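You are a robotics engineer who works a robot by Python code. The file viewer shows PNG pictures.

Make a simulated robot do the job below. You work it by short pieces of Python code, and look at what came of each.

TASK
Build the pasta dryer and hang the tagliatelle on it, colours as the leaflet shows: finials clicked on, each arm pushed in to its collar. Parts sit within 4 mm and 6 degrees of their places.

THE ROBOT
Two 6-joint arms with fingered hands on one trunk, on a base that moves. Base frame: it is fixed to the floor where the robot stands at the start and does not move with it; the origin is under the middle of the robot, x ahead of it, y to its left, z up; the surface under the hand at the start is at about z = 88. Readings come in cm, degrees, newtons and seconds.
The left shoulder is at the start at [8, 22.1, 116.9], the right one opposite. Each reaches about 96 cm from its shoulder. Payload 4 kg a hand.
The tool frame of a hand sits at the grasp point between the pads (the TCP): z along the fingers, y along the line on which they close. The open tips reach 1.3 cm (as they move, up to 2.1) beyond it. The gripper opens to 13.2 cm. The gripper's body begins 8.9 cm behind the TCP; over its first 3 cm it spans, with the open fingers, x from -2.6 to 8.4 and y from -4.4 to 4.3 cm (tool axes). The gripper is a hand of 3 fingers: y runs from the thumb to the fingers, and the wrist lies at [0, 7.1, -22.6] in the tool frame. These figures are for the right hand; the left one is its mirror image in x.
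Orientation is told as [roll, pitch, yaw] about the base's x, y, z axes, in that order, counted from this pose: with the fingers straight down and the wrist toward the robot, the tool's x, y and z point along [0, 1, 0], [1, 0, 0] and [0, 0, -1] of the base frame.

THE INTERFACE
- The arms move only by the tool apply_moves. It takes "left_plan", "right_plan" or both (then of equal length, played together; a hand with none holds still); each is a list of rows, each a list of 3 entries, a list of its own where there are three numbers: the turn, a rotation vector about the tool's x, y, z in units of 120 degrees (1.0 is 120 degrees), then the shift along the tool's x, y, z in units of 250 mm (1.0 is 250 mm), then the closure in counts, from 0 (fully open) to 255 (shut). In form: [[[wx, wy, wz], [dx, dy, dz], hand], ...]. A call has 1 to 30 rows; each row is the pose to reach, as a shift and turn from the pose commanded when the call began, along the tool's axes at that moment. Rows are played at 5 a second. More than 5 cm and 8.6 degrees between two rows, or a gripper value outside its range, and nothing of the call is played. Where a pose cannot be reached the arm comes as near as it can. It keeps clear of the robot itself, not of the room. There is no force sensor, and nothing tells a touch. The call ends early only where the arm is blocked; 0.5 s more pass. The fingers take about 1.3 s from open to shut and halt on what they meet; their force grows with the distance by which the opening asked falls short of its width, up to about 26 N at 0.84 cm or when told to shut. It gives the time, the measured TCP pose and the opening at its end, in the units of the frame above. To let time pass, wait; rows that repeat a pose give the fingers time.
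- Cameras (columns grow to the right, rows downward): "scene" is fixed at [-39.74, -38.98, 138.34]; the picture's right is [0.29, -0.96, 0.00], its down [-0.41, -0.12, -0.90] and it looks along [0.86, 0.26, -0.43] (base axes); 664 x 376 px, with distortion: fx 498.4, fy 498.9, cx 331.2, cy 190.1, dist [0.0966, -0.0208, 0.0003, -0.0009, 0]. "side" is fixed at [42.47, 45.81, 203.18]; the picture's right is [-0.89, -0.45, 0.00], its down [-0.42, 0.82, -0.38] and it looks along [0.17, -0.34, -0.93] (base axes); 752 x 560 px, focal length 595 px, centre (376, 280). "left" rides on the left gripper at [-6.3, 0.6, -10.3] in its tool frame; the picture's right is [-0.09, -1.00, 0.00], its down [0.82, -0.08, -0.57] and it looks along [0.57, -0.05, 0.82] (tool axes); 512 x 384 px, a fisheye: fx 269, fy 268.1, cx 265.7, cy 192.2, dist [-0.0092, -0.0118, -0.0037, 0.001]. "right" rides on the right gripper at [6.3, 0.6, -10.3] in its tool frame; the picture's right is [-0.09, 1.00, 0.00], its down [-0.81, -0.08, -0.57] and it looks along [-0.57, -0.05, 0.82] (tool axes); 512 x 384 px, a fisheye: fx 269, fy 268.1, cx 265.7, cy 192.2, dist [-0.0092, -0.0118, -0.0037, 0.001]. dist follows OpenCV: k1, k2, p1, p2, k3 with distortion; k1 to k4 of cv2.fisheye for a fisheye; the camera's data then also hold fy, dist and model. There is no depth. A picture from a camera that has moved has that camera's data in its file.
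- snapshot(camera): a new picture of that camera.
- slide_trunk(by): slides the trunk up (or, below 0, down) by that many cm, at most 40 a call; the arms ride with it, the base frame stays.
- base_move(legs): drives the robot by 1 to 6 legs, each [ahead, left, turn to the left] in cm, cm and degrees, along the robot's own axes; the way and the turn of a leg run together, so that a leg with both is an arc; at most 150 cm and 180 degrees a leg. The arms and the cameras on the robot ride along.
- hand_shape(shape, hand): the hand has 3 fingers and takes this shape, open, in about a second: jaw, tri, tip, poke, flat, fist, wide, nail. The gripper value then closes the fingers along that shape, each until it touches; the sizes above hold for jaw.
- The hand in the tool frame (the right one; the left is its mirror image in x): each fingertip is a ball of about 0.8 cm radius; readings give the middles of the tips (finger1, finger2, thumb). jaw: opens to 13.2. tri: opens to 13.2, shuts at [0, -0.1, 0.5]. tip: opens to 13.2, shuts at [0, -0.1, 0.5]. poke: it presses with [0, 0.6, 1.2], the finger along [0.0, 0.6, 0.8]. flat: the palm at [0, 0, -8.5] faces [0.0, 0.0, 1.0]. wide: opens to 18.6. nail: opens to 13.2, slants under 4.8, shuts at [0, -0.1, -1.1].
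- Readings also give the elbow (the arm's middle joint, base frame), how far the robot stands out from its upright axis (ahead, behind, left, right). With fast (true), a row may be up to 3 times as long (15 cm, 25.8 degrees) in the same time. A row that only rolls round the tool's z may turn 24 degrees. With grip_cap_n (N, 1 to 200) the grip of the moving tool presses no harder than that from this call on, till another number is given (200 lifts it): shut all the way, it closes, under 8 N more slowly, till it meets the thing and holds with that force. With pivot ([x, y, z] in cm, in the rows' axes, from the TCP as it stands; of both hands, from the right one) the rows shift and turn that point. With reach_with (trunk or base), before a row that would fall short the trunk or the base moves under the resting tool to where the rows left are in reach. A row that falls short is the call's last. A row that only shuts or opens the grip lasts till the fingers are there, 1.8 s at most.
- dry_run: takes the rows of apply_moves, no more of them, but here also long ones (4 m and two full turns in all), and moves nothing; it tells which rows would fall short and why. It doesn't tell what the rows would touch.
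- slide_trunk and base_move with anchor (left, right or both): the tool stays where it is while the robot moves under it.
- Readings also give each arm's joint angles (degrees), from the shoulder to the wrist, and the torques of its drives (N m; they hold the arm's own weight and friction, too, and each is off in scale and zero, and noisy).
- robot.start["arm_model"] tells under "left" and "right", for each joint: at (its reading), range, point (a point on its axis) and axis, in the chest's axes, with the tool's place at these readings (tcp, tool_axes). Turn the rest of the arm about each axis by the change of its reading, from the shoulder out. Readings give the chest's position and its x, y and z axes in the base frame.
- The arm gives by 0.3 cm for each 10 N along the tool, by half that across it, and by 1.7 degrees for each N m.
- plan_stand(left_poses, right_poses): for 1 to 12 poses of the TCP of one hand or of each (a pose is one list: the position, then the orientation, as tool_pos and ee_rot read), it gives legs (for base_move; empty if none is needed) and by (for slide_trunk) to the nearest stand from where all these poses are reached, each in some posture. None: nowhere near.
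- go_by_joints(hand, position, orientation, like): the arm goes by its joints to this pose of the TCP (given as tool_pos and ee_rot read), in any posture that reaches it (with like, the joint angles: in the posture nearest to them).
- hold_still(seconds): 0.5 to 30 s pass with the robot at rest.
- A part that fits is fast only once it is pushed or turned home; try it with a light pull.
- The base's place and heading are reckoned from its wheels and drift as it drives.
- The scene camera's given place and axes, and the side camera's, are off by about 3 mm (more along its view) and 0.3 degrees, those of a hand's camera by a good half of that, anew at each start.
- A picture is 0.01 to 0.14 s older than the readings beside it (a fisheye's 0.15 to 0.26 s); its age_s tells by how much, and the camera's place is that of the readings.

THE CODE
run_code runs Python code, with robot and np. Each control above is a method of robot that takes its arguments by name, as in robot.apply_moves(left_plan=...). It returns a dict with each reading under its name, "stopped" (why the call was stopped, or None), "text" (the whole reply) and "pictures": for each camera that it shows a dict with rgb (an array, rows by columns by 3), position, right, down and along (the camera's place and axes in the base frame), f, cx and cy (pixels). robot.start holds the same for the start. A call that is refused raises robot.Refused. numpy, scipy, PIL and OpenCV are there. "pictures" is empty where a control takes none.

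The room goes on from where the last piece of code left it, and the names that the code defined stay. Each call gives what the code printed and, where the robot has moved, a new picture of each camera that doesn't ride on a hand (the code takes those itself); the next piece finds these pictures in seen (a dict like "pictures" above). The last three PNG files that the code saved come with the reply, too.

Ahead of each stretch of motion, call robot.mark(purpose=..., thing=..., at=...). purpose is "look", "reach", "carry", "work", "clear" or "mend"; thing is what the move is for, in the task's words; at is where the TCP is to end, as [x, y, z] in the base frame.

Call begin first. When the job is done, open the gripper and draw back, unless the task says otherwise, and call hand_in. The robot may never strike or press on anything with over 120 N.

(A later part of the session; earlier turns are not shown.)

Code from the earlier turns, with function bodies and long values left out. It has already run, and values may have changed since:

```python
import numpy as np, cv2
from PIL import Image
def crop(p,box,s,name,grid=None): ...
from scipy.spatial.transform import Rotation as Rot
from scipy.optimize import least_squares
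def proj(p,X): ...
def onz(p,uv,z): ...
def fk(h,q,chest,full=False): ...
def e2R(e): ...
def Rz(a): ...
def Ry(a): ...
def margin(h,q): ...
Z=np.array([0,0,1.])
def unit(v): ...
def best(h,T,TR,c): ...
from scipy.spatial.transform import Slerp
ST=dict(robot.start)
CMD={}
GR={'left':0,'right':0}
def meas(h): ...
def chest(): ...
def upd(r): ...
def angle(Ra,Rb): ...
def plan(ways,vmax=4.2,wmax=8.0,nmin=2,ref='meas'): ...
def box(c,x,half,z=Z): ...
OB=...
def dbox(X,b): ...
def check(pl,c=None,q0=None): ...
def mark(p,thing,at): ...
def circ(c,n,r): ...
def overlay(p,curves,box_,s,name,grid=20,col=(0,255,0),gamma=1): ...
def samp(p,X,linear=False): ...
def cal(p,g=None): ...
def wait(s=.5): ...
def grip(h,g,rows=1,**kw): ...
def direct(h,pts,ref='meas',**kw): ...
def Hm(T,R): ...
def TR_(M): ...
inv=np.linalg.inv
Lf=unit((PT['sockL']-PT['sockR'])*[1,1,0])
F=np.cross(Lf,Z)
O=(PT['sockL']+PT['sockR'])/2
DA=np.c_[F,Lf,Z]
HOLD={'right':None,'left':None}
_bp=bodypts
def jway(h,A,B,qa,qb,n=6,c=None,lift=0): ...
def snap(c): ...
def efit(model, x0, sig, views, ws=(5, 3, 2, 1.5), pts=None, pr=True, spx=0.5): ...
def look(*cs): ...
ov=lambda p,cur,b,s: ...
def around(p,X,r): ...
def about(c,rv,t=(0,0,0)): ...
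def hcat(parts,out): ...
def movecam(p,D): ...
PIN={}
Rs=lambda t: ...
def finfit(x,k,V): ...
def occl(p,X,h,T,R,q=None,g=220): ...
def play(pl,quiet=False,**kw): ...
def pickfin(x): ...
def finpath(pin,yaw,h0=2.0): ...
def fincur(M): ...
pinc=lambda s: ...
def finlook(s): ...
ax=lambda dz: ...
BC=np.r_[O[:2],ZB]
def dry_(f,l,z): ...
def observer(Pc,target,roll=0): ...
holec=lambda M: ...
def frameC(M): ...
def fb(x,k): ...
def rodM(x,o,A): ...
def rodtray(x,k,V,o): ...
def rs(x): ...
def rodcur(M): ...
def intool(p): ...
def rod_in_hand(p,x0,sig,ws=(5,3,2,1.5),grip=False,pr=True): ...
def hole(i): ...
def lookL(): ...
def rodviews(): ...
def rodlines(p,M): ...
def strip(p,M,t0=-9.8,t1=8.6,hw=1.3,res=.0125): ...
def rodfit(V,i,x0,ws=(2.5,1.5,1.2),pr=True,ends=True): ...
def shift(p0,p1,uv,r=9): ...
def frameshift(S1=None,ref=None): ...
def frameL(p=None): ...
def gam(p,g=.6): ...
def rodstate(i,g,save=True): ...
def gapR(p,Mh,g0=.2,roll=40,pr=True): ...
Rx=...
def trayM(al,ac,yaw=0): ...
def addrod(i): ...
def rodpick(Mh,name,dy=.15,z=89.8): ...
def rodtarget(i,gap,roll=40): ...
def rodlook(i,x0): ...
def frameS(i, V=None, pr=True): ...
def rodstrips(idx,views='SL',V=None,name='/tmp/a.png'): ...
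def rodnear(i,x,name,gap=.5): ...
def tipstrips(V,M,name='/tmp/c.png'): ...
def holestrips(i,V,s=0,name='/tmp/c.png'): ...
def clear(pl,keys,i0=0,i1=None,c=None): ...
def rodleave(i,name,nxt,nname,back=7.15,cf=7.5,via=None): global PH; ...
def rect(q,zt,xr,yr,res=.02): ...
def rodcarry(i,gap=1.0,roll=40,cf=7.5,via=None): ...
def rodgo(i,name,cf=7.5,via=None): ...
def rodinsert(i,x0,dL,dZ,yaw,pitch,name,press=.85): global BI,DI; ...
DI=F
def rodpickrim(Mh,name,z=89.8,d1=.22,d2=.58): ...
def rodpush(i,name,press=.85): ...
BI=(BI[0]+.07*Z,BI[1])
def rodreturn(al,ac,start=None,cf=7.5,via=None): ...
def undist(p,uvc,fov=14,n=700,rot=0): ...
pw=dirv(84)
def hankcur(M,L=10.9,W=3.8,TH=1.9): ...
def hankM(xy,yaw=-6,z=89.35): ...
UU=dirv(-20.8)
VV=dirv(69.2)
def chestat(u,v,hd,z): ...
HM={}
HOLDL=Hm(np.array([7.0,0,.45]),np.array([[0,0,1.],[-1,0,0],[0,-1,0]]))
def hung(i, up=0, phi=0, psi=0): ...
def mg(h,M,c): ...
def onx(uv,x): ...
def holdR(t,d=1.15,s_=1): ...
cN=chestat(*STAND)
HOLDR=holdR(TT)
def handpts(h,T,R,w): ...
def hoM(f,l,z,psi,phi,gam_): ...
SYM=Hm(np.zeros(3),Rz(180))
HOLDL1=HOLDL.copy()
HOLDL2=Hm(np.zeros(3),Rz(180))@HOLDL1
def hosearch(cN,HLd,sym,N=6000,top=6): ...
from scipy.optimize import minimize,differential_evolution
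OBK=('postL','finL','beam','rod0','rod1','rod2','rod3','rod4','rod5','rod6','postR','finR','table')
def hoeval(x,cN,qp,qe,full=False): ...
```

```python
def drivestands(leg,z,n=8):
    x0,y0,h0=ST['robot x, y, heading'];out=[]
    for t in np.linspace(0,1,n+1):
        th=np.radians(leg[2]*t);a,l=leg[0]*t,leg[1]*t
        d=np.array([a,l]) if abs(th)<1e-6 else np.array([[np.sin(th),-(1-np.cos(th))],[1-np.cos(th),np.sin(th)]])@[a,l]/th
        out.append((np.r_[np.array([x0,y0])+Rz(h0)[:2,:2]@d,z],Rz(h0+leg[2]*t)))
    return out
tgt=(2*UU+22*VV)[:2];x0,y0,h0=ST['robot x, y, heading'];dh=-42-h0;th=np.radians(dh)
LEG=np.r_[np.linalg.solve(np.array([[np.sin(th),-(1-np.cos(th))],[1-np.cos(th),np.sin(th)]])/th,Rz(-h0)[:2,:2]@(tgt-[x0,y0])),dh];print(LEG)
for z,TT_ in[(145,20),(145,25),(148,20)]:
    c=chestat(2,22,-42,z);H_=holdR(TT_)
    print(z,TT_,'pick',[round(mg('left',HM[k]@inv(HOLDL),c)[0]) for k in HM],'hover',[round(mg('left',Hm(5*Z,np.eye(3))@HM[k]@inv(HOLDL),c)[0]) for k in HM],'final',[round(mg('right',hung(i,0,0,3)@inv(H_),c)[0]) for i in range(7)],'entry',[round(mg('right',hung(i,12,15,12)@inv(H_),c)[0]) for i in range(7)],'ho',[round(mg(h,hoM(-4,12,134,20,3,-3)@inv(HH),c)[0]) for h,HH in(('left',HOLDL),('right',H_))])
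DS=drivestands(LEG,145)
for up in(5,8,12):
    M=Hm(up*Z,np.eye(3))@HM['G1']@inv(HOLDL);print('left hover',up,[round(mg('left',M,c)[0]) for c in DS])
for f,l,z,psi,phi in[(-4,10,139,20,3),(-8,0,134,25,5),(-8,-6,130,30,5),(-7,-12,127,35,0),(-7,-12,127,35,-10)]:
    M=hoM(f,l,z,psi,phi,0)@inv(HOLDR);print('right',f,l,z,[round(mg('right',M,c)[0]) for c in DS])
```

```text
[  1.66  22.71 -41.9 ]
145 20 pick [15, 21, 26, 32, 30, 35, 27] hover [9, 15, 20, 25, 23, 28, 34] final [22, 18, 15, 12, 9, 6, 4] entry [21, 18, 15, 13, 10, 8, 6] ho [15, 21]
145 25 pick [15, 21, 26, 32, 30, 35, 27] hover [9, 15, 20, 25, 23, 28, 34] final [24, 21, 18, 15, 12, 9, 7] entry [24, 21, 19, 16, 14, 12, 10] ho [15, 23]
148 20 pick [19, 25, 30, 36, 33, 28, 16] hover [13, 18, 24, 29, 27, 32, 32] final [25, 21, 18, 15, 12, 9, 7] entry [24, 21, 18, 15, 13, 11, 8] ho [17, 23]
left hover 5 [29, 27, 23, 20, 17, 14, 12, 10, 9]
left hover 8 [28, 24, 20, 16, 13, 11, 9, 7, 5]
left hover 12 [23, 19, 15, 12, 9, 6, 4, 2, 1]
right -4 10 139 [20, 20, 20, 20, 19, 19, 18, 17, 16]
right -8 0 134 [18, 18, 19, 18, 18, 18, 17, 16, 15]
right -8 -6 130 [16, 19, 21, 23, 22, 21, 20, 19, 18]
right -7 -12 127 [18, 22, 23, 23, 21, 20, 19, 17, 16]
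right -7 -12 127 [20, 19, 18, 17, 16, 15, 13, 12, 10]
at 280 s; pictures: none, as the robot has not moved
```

```python
S=cal(snap('side'))
TC_=[onz(S,np.array(uv,float),89.7) for uv in[(168,297),(75,411),(254,542)]];print(np.round(TC_,1))
tc=(TC_[0]+TC_[2])/2;e1=TC_[1]-TC_[2];print(np.degrees(np.arctan2(e1[1],e1[0])),np.linalg.norm(e1),np.linalg.norm(TC_[0]-TC_[1]))
OB['pasta']=box(np.r_[tc[:2],89.1],e1*[1,1,0],[np.linalg.norm(e1)/2,np.linalg.norm(TC_[0]-TC_[1])/2,1.15])
MHO=hoM(-4,12,134,20,3,-3);TT=22;HOLDR=holdR(TT,1.1)
RHO=TR_(MHO@inv(HOLDR));RPRE=(RHO[0]-4.5*RHO[1][:,2],RHO[1]);LHO=TR_(MHO@inv(HOLDL))
def hoverL(k,up=5): return TR_(Hm(up*Z,np.eye(3))@HM[k]@inv(HOLDL))
BI=(BI[0]+.07*Z,BI[1])
def firstmove(start):
    T,R=start;c=chest()
    wr=[(T-1.3*R[:,2]-.9*F,R,222,2.0),(T-3.0*R[:,2]-2.0*F,R,222,1.5),(T-6*R[:,2]-3.5*F+2*Z,R,215),(RPRE[0]-12*Lf-2*F-3*Z,Slerp([0,1],Rot.from_matrix([R,RPRE[1]]))(.6).as_matrix(),200),RPRE+(190,)]
    A=CMD['left'];B=hoverL('G1',5);A1=(A[0]+4*Lf-1*F,A[1]);B1=(B[0]+3*Z,B[1])
    wl=[A1+(70,)]+[(T_+np.sin(np.pi*(k+1)/5)*(4*Lf),R_,70+20*(k+1)) for k,(T_,R_) in enumerate(jway('left',A1,B1,best('left',*A1,c),best('left',*B1,c),5))]+[B+(170,1.4)]
    return plan({'right':wr,'left':wl},ref='cmd',vmax=4,wmax=7)
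sv=(CMD['right'],GR['right'],HOLD['right']);CMD['right']=(BI[0]+7.25*DI,BI[1]);GR['right']=222;HOLD['right']=None
pl=firstmove(CMD['right']);check(pl);print(clear({'right':pl['right']},['finR','beam'],3))
print([(DA.T@(p[0]-pl['right'][0][0])).round(1).tolist() for p in pl['right'][:8]])
CMD['right'],GR['right'],HOLD['right']=sv
```

```text
[[ 99.3  27.7  89.7]
 [101.7  54.7  89.7]
 [ 59.8  58.5  89.7]]
-5.258566777462826 42.06633632363771 27.132232457902493
right N 21 margin 14 maxdq 6 min|q6| 94 qend [-31.  50.   0. 107.  21. -94. 145.] {'postR': (0.9, 0, 3), 'beam': (0.7, 0, 3), 'finR': (1.2, 0, 33), 'rod5': (1.6, 0, 2), 'rod6': (-0.4, 0, 0)}
left N 21 margin 12 maxdq 7 min|q6| 83 qend [  5.  45.   0.  45. -39. -83. -98.] {'table': (5.0, 13, 2), 'postL': (2.6, 21, 41), 'beam': (2.1, 21, 41), 'finL': (2.3, 19, 41), 'rod0': (3.7, 21, 46), 'pasta': (2.8, 13, 2)}
 arm-arm 15.6 21
(1.9, 'beam', 3, 3)
[[0.0, 0.0, 0.0], [-0.1, -0.1, 0.2], [-0.5, -0.5, 0.6], [-1.2, -1.1, 1.3], [-2.1, -2.0, 2.4], [-3.0, -3.2, 4.5], [-3.5, -3.9, 6.6], [-3.5, -3.4, 8.2]]
at 280 s; pictures: none, as the robot has not moved
```

```python
S=cal(snap('side'));C=cal(snap('scene'))
def wristcur(h,rad=4.0,hl=4.8):
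    T,R,pts,axs=fk(h,ST[h+'_joint angles'],chest(),True);a=unit(axs[5]);c=meas(h)[0]+meas(h)[1]@[0,7.1,-22.6]
    print(h,c.round(1),pts[5].round(1),a.round(2))
    return [circ(c+hl*a,a,rad),circ(c-hl*a,a,rad),np.array([c-hl*a,c+hl*a])],c
cl,c1=wristcur('left');cr,c2=wristcur('right')
hcat([ov(S,cl+[circ(c1,unit(c1-S['position']),5.5)],around(S,c1,65),5.3),ov(S,cr+[circ(c2,unit(c2-S['position']),5.5)],(450,0,580,130),5.3)],'/tmp/a.png')
```

```text
left [ 49.9  46.8 117.6] [ 49.6  46.7 117.9] [-0.01 -0.55  0.84]
right [ 55.5 -31.4 130.1] [ 55.1 -31.5 130.4] [ 0.57 -0.26 -0.78]
at 280 s; pictures: a.png
```

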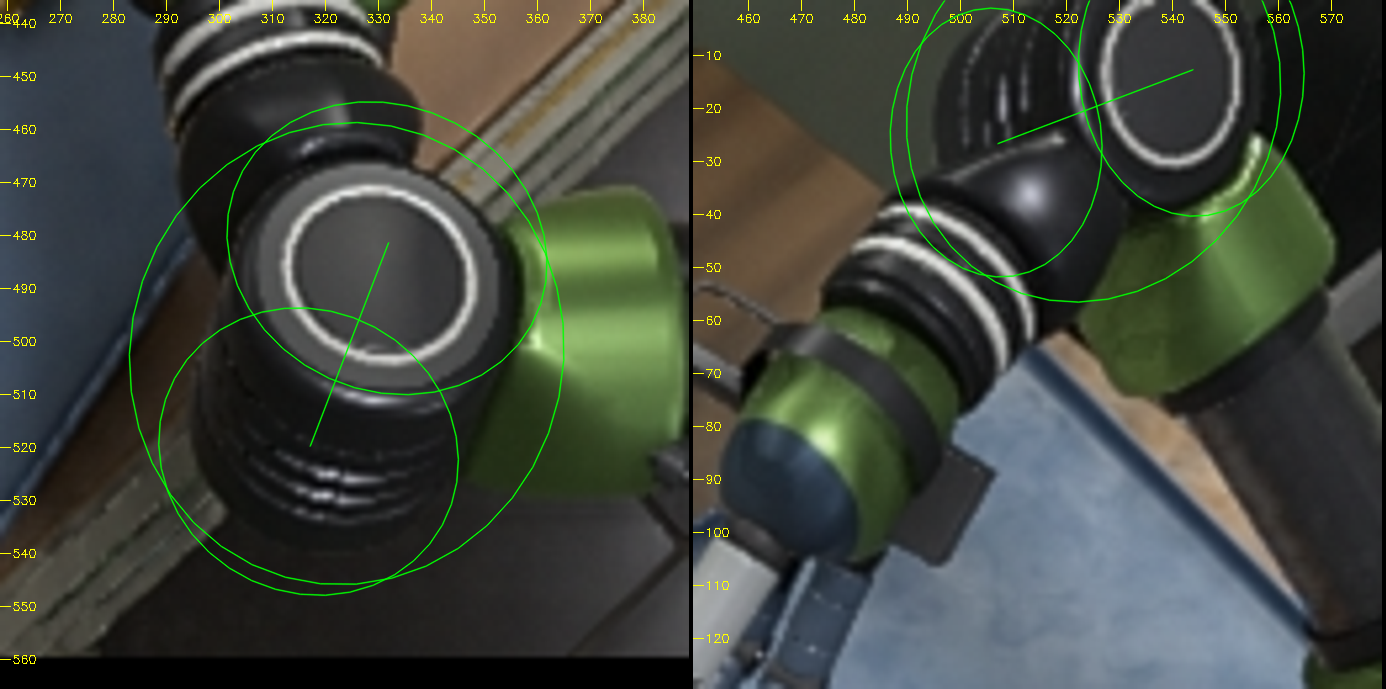

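```python
_hv=hoverL
def hoverL(k,up=5,side=0): return TR_(Hm(up*Z+side*pw,np.eye(3))@HM[k]@inv(HOLDL))
def firstmove(start):
    T,R=start;c=chest()
    wr=[(T-1.3*R[:,2]-.9*F,R,222,2.0),(T-3.0*R[:,2]-2.0*F,R,222,1.5),(T-6*R[:,2]-3.5*F+2*Z,R,215),(RPRE[0]-12*Lf-2*F-3*Z,Slerp([0,1],Rot.from_matrix([R,RPRE[1]]))(.6).as_matrix(),200),RPRE+(190,)]
    A=CMD['left'];B=hoverL('G1',5.5,2.5);A1=(A[0]+4*Lf-1*F,A[1]);B1=(B[0]+3*Z,B[1])
    wl=[A1+(70,)]+[(T_+np.sin(np.pi*(k+1)/5)*(3*Lf+2*Z),R_,70+20*(k+1)) for k,(T_,R_) in enumerate(jway('left',A1,B1,best('left',*A1,c),best('left',*B1,c),5))]+[B+(170,1.4)]
    return plan({'right':wr,'left':wl},ref='cmd',vmax=4,wmax=7)
DS=drivestands(LEG,148.5)
for h,(T,R) in(('left',hoverL('G1',5.5,2.5)),('right',RPRE)):
    o=[]
    for c in DS:
        q=best(h,T,R,c);X,r=_bp(h,T,R,170,q,c);d={k:(dbox(X,b)-r).min() for k,b in OB.items()};k=min(d,key=d.get);o.append((round(margin(h,q)),k,round(float(d[k]),1)))
    print(h,o)
R=BI[1];d0=(CMD['right'][0]-BI[0])@DI
mark('work','arm 7',BI[0]+7.25*DI)
direct('right',[(BI[0]+(d0+7.25)/2*DI,R),(BI[0]+7.25*DI,R)],ref='cmd')
frameshift()
mark('clear','arm 7',CMD['right'][0]);grip('right',222);HOLD['right']=None
pl=firstmove(CMD['right']);check(pl)
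mark('reach','first green hank',pl['left'][-1][0]);play(pl);wait()
VB=look('left','right','side','scene');frameshift(VB['S']);rodstrips(range(7),'S',VB,'/tmp/b.png')
hcat([(crop,VB['L'],(0,0,512,384),1.35),(crop,VB['R'],(0,0,512,384),1.35)],'/tmp/c.png')
```

```text
left [(30, 'pasta', 3.7), (34, 'pasta', 3.7), (29, 'pasta', 3.7), (26, 'pasta', 3.7), (22, 'pasta', 3.7), (20, 'pasta', 3.7), (18, 'pasta', 3.7), (16, 'pasta', 3.7), (15, 'pasta', 3.7)]
right [(24, 'rod6', 13.3), (24, 'rod6', 14.3), (24, 'rod6', 15.1), (24, 'rod6', 15.8), (23, 'rod5', 16.5), (22, 'rod1', 16.7), (21, 'rod1', 16.7), (20, 'rod1', 16.7), (19, 'rod1', 16.7)]
right N 2 at [ 58.78 -11.83 117.17] err [-0.03 -0.06 -0.19] ang [-0.02 -0.08 -0.19] w 0.88 t 280.6
 finial L [-0.01 -0.01] 0.99 finial R [-0.02  0.01] 0.95
right w 1.59 [[1.18, 1.55, 0.59], [-1.15, 1.69, 0.51], [-0.07, -1.73, 0.47]] [ 58.78 -11.8  117.21]
right N 20 margin 14 maxdq 6 min|q6| 94 qend [-31.  50.   0. 107.  21. -94. 145.] {'postR': (0.9, 0, 3), 'beam': (0.7, 0, 3), 'finR': (1.2, 0, 33), 'rod5': (1.6, 0, 2), 'rod6': (-0.4, 0, 0)}
left N 20 margin 12 maxdq 7 min|q6| 82 qend [   7.   46.    0.   43.  -39.  -82. -100.] {'postL': (4.8, 19, 48), 'beam': (4.3, 20, 48), 'finL': (4.6, 20, 48), 'rod0': (5.6, 20, 46), 'pasta': (3.7, 20, 0)}
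 arm-arm 16.5 20
right N 20 at [ 62.17  13.03 137.13] err [ 0.01 -0.   -0.05] ang [-0.1   0.03 -0.03] w 3.12 t 287.2
left N 20 at [72.21 36.79 95.22] err [ 0.05 -0.04 -0.05] ang [0.01 0.1  0.15] w 4.28 t 287.2
 finial L [ 0.   -0.01] 0.98 finial R [ 2.05 -0.47] 0.29
at 288 s; pictures: scene, side, b.png, c.png
```

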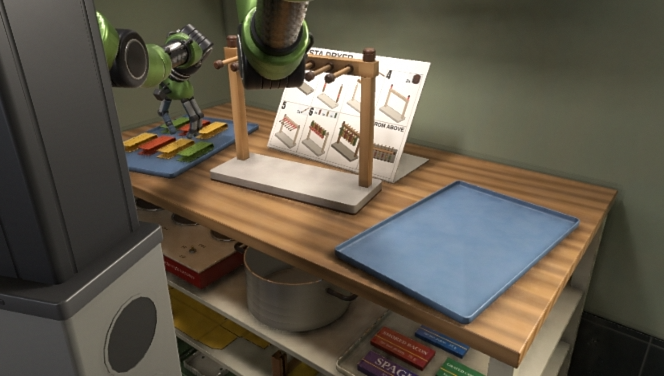

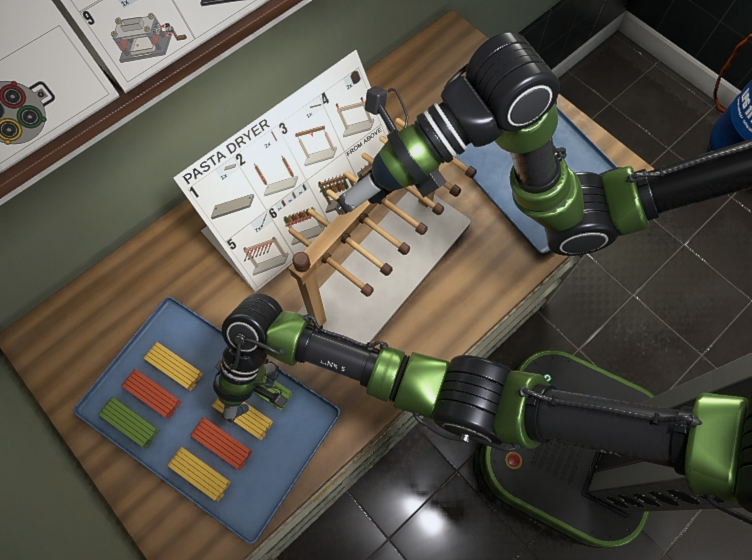

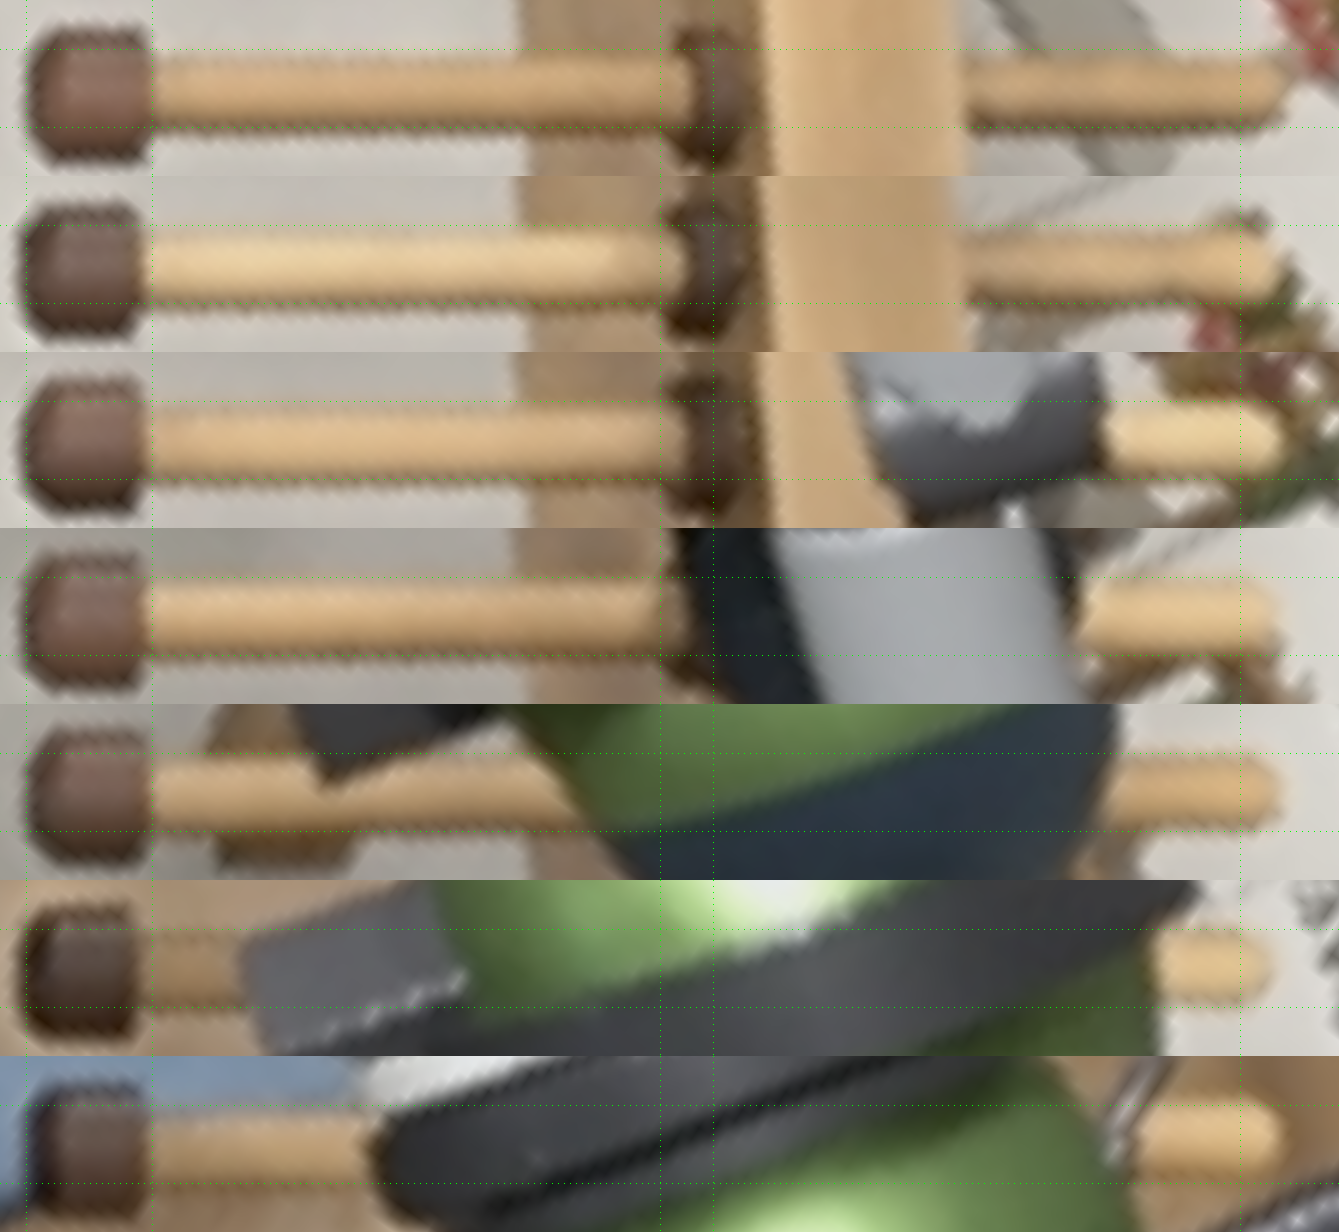

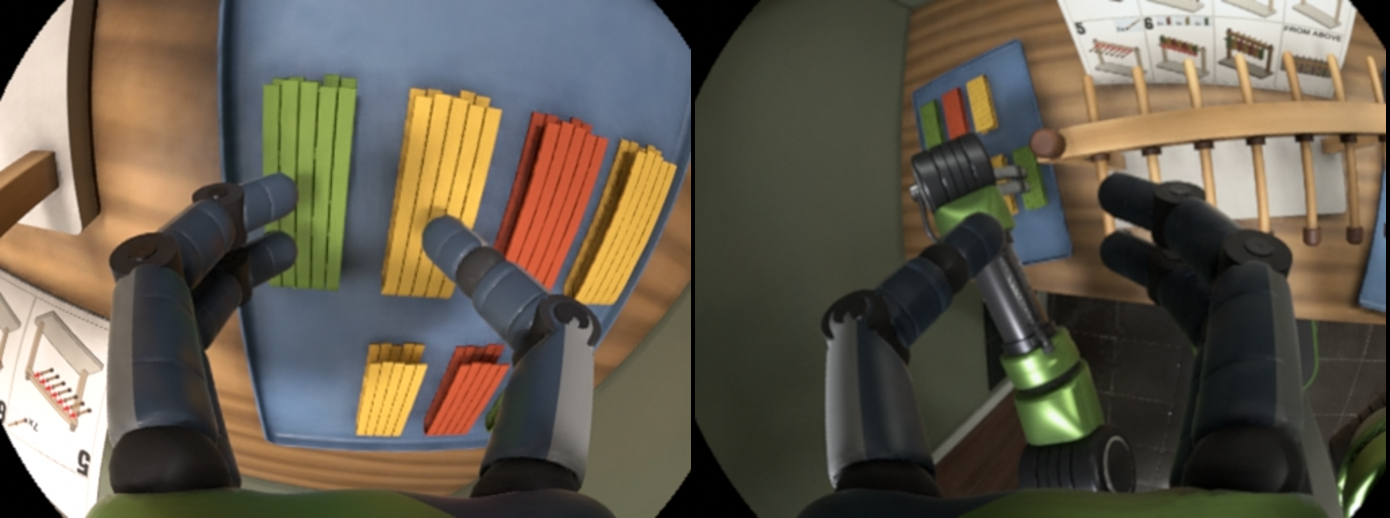

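```python
M0={h:meas(h) for h in GR}
mark('reach','first green hank',CMD['left'][0])
r=upd(robot.slide_trunk(by=3.5,anchor='both'));print(r['stopped'],ST['chest position'],[(meas(h)[0]-M0[h][0]).round(2) for h in GR])
r=upd(robot.base_move(legs=[[round(float(v),1) for v in LEG]],anchor='both'));print(r['text'])
print([((meas(h)[0]-M0[h][0]).round(2),round(angle(meas(h)[1],M0[h][1]),2)) for h in GR])
wait()
VA=look('left','right','side','scene')
hcat([(crop,VA['L'],(0,0,512,384),1.35),(crop,VA['R'],(0,0,512,384),1.35)],'/tmp/c.png')
```

```text
None [0.58, 0.22, 148.45] [array([ 0.19,  0.05, -0.09]), array([-0.05, -0.11, -0.13])]
clock: 295.6
left_tool_pos: [71.69, 37.91, 95.26]
left_ee_rot: [0.0, -0.3, -94.3]
left_width: 4.28
left_shape: jaw
left_fingertips: [[-1.24, 2.98, 0.52], [1.23, 3.01, 0.57], [0.08, -3.1, 0.38]]
left_joint angles: [39.8, 5.3, 0.0, 102.0, -40.6, -100.8, -103.9]
left_joint torques: [-0.39, 10.84, 0.94, 6.99, -0.5, 0.34, -0.06]
left_elbow: [36.86, 31.32, 111.52]
right_tool_pos: [62.35, 13.78, 137.09]
right_ee_rot: [24.9, 19.9, -103.5]
right_width: 3.12
right_shape: jaw
right_fingertips: [[1.19, 2.54, 0.45], [-1.15, 2.51, 0.49], [0.0, -2.51, 0.52]]
right_joint angles: [-46.4, 46.3, 0.0, 106.9, 43.8, -97.0, 133.5]
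right_joint torques: [-0.53, 21.37, -0.5, 3.38, 0.25, 0.73, -0.12]
right_elbow: [30.71, 1.04, 125.15]
trunk travel left (down, up): [-73.7, 10.3]
robot x, y, heading: [9.4, 20.02, -40.6]
stands out: [49.8, 29.0, 60.5, 31.9]
chest position: [9.76, 19.77, 148.49]
chest axes: [[0.7603, -0.6496, -0.0023], [0.6496, 0.7603, -0.0019], [0.0029, -0.0001, 1.0]]
[(array([-0.52,  1.12,  0.04]), np.float64(1.34)), (array([ 0.19,  0.75, -0.04]), np.float64(1.44))]
at 296 s; pictures: scene, side, c.png
```

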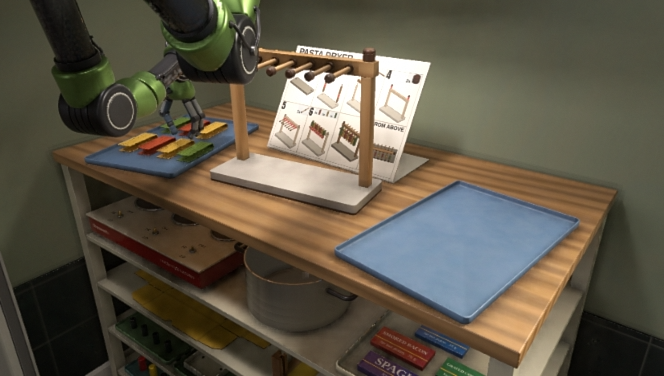

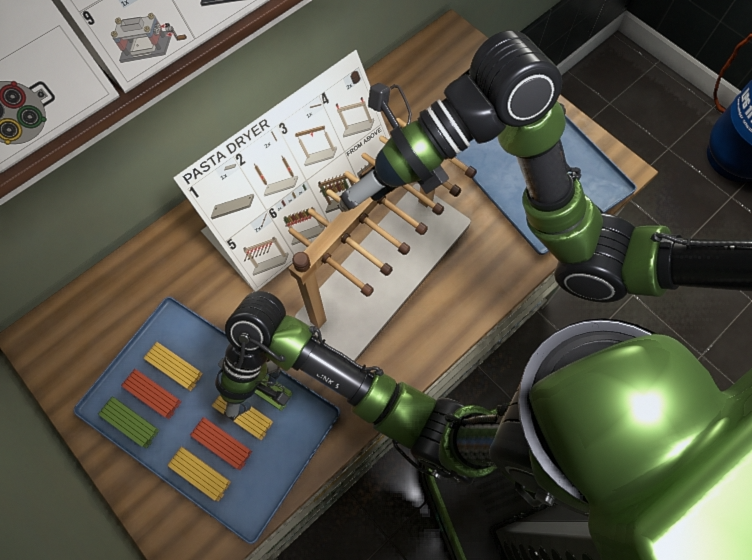

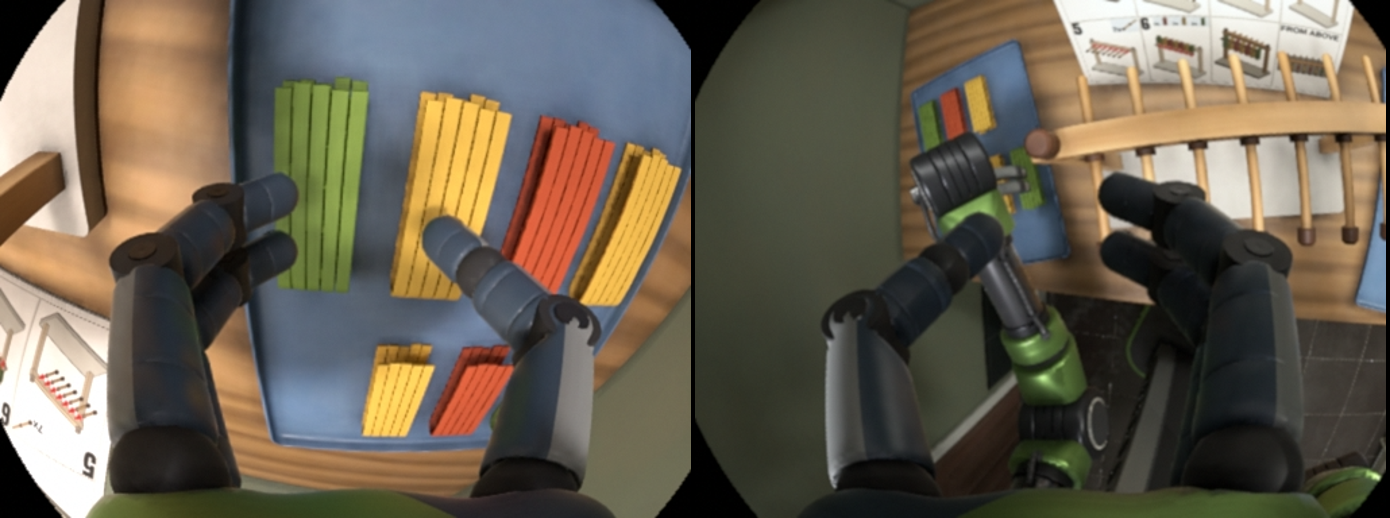

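```python
def track(p0,p1,uv,r=9,R=14):
    u,v=int(round(uv[0])),int(round(uv[1]));g=lambda p:cv2.cvtColor(p['rgb'],cv2.COLOR_RGB2GRAY).astype(np.float32)
    if min(u,v)<r+R or u>511-r-R or v>383-r-R: return None
    a=g(p0)[v-r:v+r+1,u-r:u+r+1];b=g(p1)[v-r-R:v+r+R+1,u-r-R:u+r+R+1];m=cv2.matchTemplate(b,a,cv2.TM_CCOEFF_NORMED);_,mx,_,(x,y)=cv2.minMaxLoc(m)
    f=lambda l,c,r_:.5*(l-r_)/(l-2*c+r_)
    if mx<.9 or not(0<x<2*R and 0<y<2*R): return None
    return np.array(uv)+[x-R+f(m[y,x-1],m[y,x],m[y,x+1]),y-R+f(m[y-1,x],m[y,x],m[y+1,x])]
FE={'L':[],'R':[]}
for k in HM:
    for w_ in(-1.95,1.95):
        for a_,n_ in((-.4,.75),(-10.8,.9)): FE['L'].append((HM[k]@[w_,n_,a_,1])[:3])
FE['L']+=[TC_[0],O+4.5*F+20*Lf,np.r_[PIN['L'][:2],90.4]]
FE['R']=[hole(i)+t*F for i in range(7) for t in(-8.6,-.4,7.3)]+[np.r_[PIN['L'][:2],120.4],TC_[0],TC_[1],O-10.5*F-20*Lf,O+4.5*F+20*Lf]+[(HM[k]@[0,.8,-.4,1])[:3] for k in('Y3','R2','G2')]
OBSV={}
for k in'LR':
    OBSV[k]=[]
    for X in FE[k]:
        u=proj(VB[k],X);u1=track(VB[k],VA[k],u,7)
        if u1 is not None and np.linalg.norm(u1-u)>.6: OBSV[k].append((X,u1))
    print(k,len(OBSV[k]))
c0=np.array([65,25,0.])
def Wof(x): return about(c0,[0,0,x[2]],[x[0],x[1],0])
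def res(x):
    o=[]
    for j,k in enumerate('LR'):
        e=x[3+6*j:9+6*j];p=movecam(VA[k],Wof(x));p=movecam(p,about(p['position'],e[3:],e[:3]))
        o.append(((proj(p,np.array([a for a,b in OBSV[k]]))-np.array([b for a,b in OBSV[k]]))/.3).ravel());o.append(e/([.12]*3+[.2]*3))
    return np.concatenate(o)
r=least_squares(res,np.zeros(15),loss='cauchy',f_scale=2);r=least_squares(res,r.x,loss='cauchy',f_scale=2)
print(r.x.round(2),np.median(np.abs(r.fun))*.3);print((r.fun*.3).round(1))
```

```text
L 23
R 21
[ 0.16 -1.31 -1.41 -0.04 -0.04  0.01  0.02 -0.04 -0.03  0.04  0.04  0.06 -0.03  0.06 -0.01] 0.16971740778323866
[ 1.1  5.1 -0.4  2.2 -0.1  1.4 -0.5  0.1  1.6 -7.1  0.3 -0.2  0.1 -1.4  0.1  0.1 -0.3 -0.2  0.4 -0.9  0.3  0.4 -0.   0.  -0.4  0.1  0.1 -0.1 -0.4
  0.3  0.   0.1 -0.2 -0.   0.2  0.1 -0.4  0.   3.  -0.5 -0.   0.   0.1  0.5  1.1 -0.6 -0.1 -0.1  0.   0.  -0.1 -0.  -6.4  0.5  0.1 -0.2 -0.7  0.4
  0.  -0.1  0.1 -0.2 -0.3  0.4 -0.5  0.8  0.  -0.2 -0.9  0.1  0.3 -0.4  0.2 -0.2 -0.   0.2  0.1 -0.2  0.4  0.1  0.2 -0.2  0.   0.   0.  -0.1 -0.1
  0.2 -0.1 -0.5  0.3  0.5 -0.  -0.5  0.1  0.1  0.1 -0.   0.1 -0. ]
at 296 s; pictures: none, as the robot has not moved
```

```python
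WW=Wof(r.x[:3])
def meas(h): return TR_(WW@Hm(np.array(ST[h+'_tool_pos'],float),e2R(ST[h+'_ee_rot'])))
def chest(): return TR_(WW@Hm(np.array(ST['chest position']),np.array(ST['chest axes']).T))
def snap(c):
    p=robot.snapshot(camera=c)['pictures'][c];p['cam']=c
    if c in GR: p=movecam(p,WW);p['tool']=meas(c);p['tips']=np.array(ST[c+'_fingertips'])
    return p
for h in GR: print(h,meas(h)[0],meas(h)[0]-CMD[h][0],angle(meas(h)[1],CMD[h][1]));CMD[h]=meas(h)
PL=cal(snap('left'));PR=cal(snap('right'))
overlay(PL,hankcur(HM['G1'],11,3.95,1.85)+hankcur(HM['Y1'],11,3.95,1.85),(150,30,410,250),5,'/tmp/a.png')
cur=sum([rodcur(Hm(hole(i)+DA@[-.1,.05,-.05],DA@Ry(-2.2))) for i in range(7)],[])
overlay(gam(PR,.7),cur,(230,20,512,200),5,'/tmp/b.png')
```

```text
left [72.15 36.44 95.28] [-0.01 -0.39  0.01] 0.30390020353577074
right [ 62.21  12.56 137.12] [ 0.05 -0.47 -0.06] 0.13729011164745977
at 296 s; pictures: a.png, b.png
```

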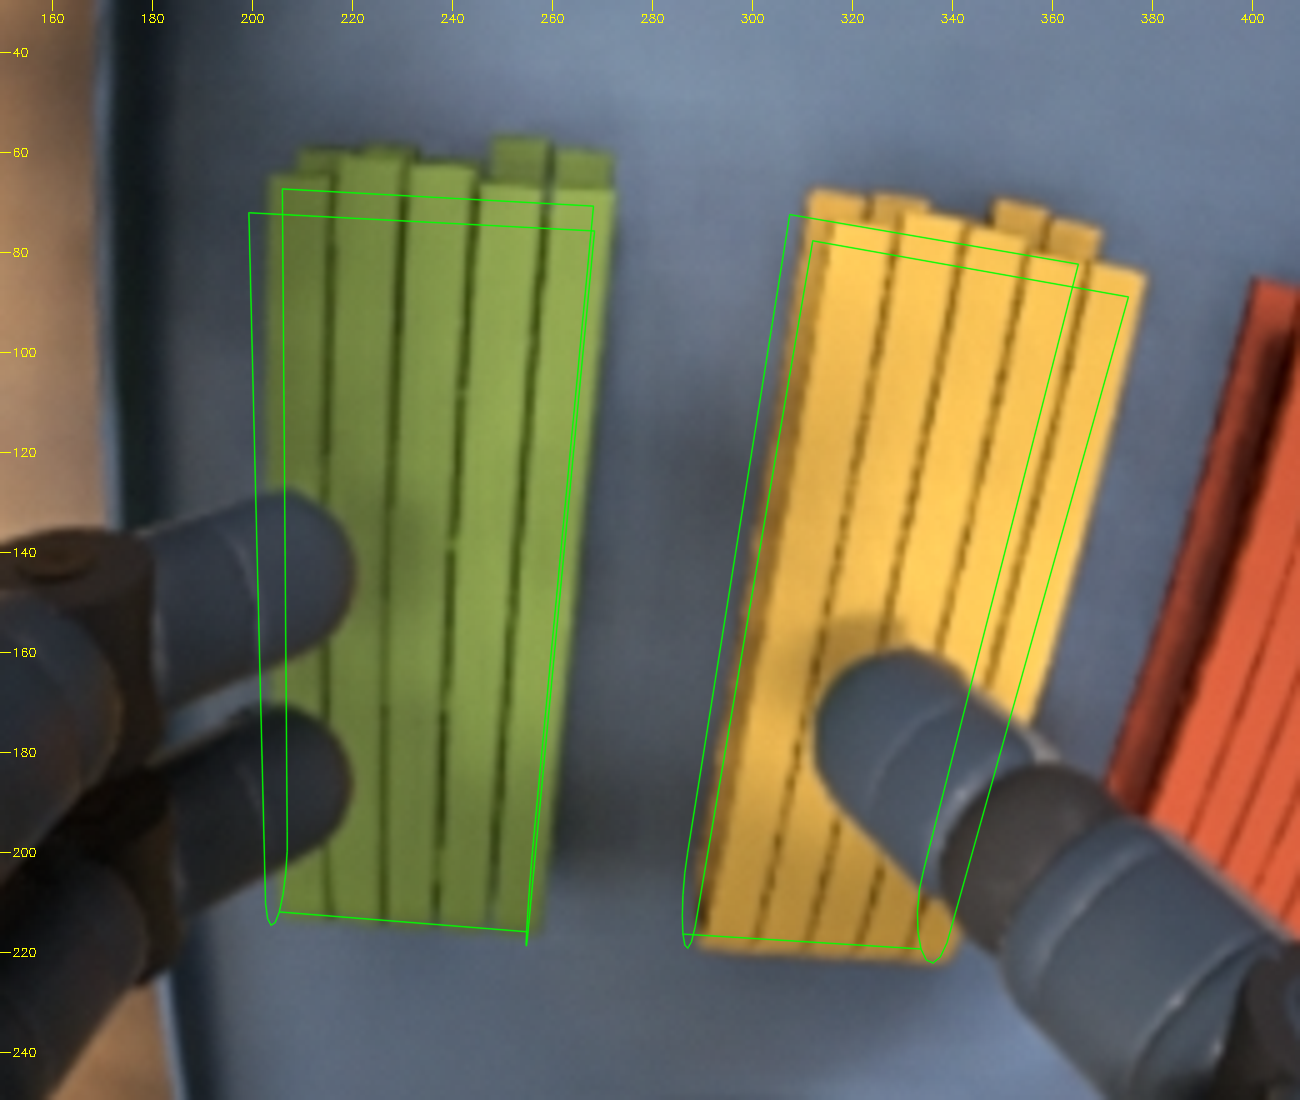

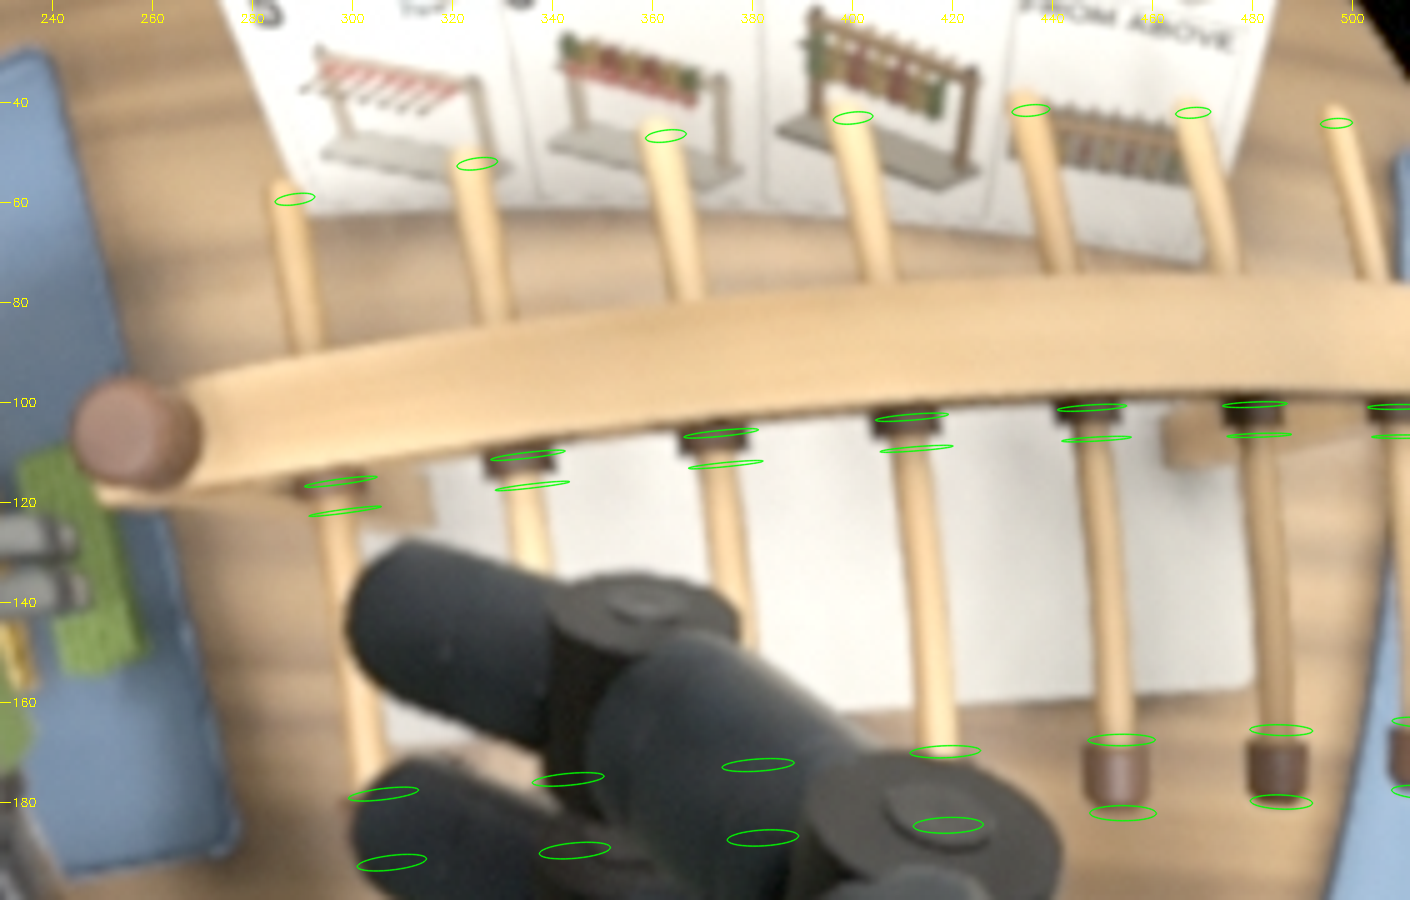

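```python
HL_,HW,HT=11.5,3.93,1.85
def hankL(x): return Hm(np.array(x[:3],float),Rz(x[3])@Ry(x[4])@Rx(x[5])@HOLDL1[:3,:3])
def hank_in_left(p,x0,sig,ws=(6,4,2,1.5),pr=True,grip=False):
    q=intool(p)
    def model(x,k):
        M=hankL(x);P=lambda w,n,a:M[:3,:3]@[w,n,a]+M[:3,3];o=[]
        rng_=[(-1.3,-4.3),(-9.3,-10.9)] if grip else [(-1.3,-5.5),(-6,-10.8)]
        for s in(-1,1):
            for a0,a1 in rng_: o.append(np.linspace(P(s*HW/2,HT/2,a0),P(s*HW/2,HT/2,a1),8))
        c=P(0,0,-HT/2);vv=unit(c-q['position']);n=unit(np.cross(M[:3,0],vv));n*=np.sign(n@M[:3,2]);c=c+n*HT/2
        o.append(np.linspace(c-1.6*M[:3,0],c+1.6*M[:3,0],8));return o
    x=efit(model,x0,sig,{'L':q},ws=ws,pr=pr);return x,hankL(x)
Mp=inv(Hm(*CMD['left']))@HM['G1'];print(Mp[:3,3])
x,Mh=hank_in_left(PL,[Mp[0,3],Mp[1,3]-.2,Mp[2,3],0,0,0],[.4,.4,.15,1.5,.2,.2])
q=intool(PL)
def rectL(q,zt,xr,yr,res=.02):
    xs=np.arange(xr[0],xr[1],res);ys=np.arange(yr[0],yr[1],res);X=np.stack(np.broadcast_arrays(xs[:,None],ys[None,:],zt),-1)
    a=np.ascontiguousarray(samp(q,X.reshape(-1,3)).reshape(len(xs),len(ys),3).astype(np.uint8))
    for y in range(int(np.ceil(yr[0])),int(yr[1])+1):
        c=int((y-yr[0])/res);cv2.line(a,(c,0),(c,12),(255,255,0),1);cv2.putText(a,str(y),(c-8,26),0,.4,(255,255,0),1)
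    for x_ in range(int(np.ceil(xr[0])),int(xr[1])+1):
        c=int((x_-xr[0])/res);cv2.line(a,(0,c),(12,c),(255,255,0),1);cv2.putText(a,str(x_),(14,c+4),0,.4,(255,255,0),1)
    return a
zt=Mh[2,3]-HT/2
Image.fromarray(np.vstack([rectL(gam(q,.7),z_,(-5.5,-.5),(-14,8),.016) for z_ in(zt,zt+.55,zt+HT)])).save('/tmp/a.png');print(zt)
```

```text
[6.96 2.09 5.97]
fit [7.209, 1.711, 6.046, -0.225, 0.041, 0.004]
 sd [0.06, 0.02, 0.066, 0.16, 0.201, 0.198]
   L [0.0, -0.1, -0.1, 0.1, 0.0]
5.120658140121617
at 296 s; pictures: a.png
```

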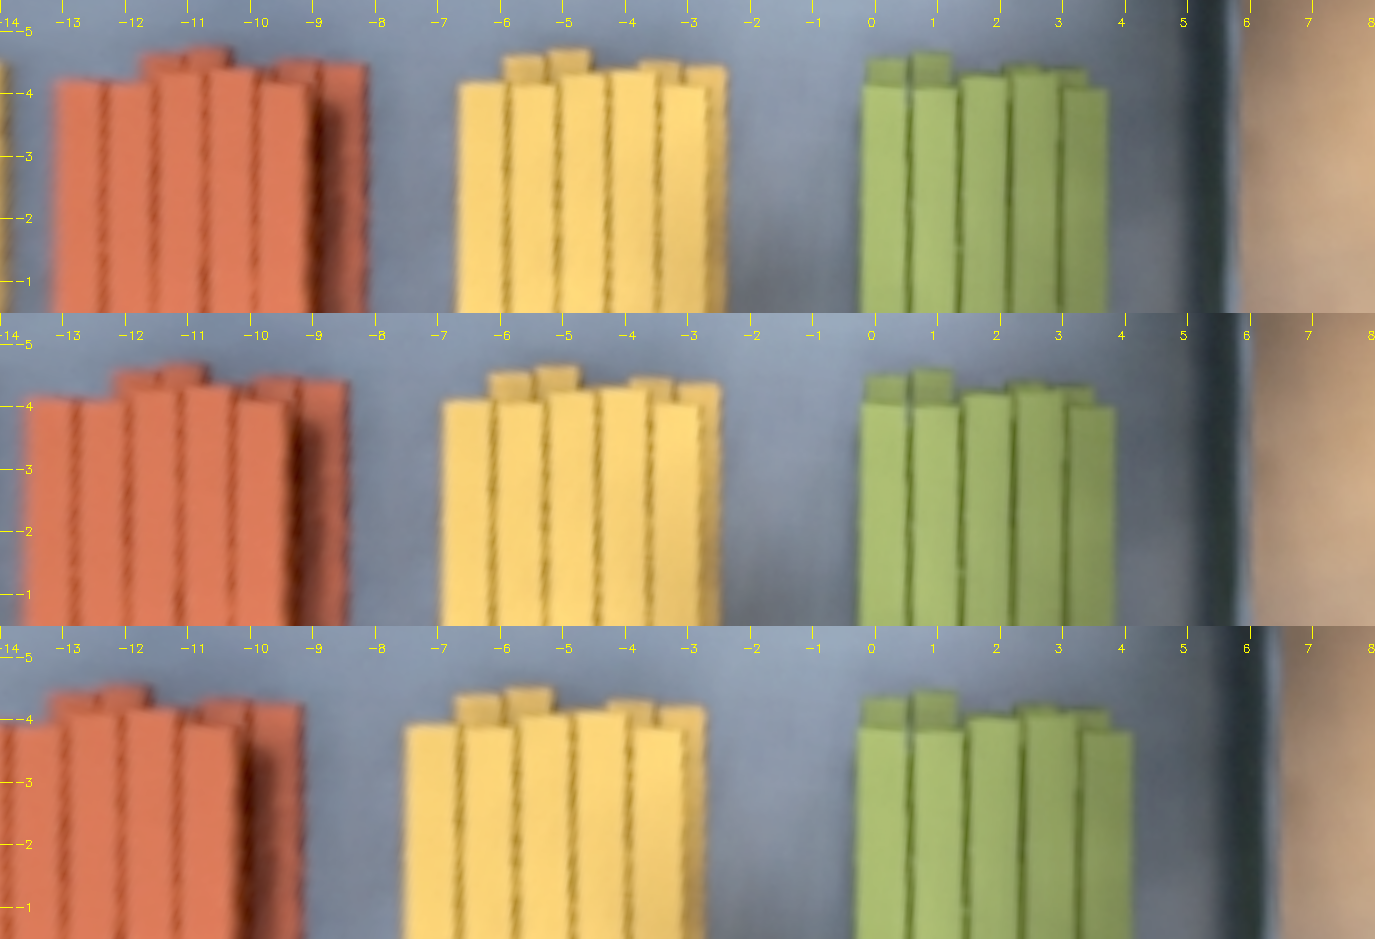

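```python
q=intool(PL);tips=np.array(ST['left_fingertips'])
overlay(gam(q,.6),[circ(t,unit(t-q['position']),.8) for t in tips],(170,110,380,230),6,'/tmp/b.png')
def pickrows(Mh,dy=.03,zt=.63):
    T0,R=CMD['left'];Tg=T0+R@[Mh[0,3]-7.0,Mh[1,3]-Mh[1,2]/Mh[0,2]*7.0-dy,Mh[2,3]-zt]
    return Tg,R
Tg,R=pickrows(Mh);print(Tg)
T0=CMD['left'][0]
mark('reach','first green hank',Tg)
direct('left',[(T0*.5+Tg*.5+.9*Z+.35*(Tg-T0)*[1,1,0],R),(Tg+2.3*Z,R),(Tg+1.6*Z,R),(Tg+1.6*Z,R)],ref='cmd')
wait()
PL2=snap('left');x,Mh2=hank_in_left(PL2,[7,0,2.2,0,0,0],[.4,.4,.15,1.5,.2,.2],grip=True)
q=intool(PL2);tips=np.array(ST['left_fingertips'])
overlay(gam(q,.7),hankcur(Mh2,HL_,HW,HT)+[circ(t,unit(t-q['position']),.8) for t in tips],(120,10,420,270),4.4,'/tmp/a.png')
```

```text
[72.18 34.69 89.87]
left N 4 at [72.14 34.66 91.5 ] err [-0.04 -0.03  0.03] ang [ 0.01  0.1  -0.  ] w 4.28 t 297.1
fit [6.961, -0.044, 2.206, -0.148, -0.031, 0.012]
 sd [0.049, 0.014, 0.041, 0.094, 0.188, 0.197]
   L [-0.1, 0.0, 0.0, -0.1, -0.0]
at 298 s; pictures: scene, side, b.png, a.png
```

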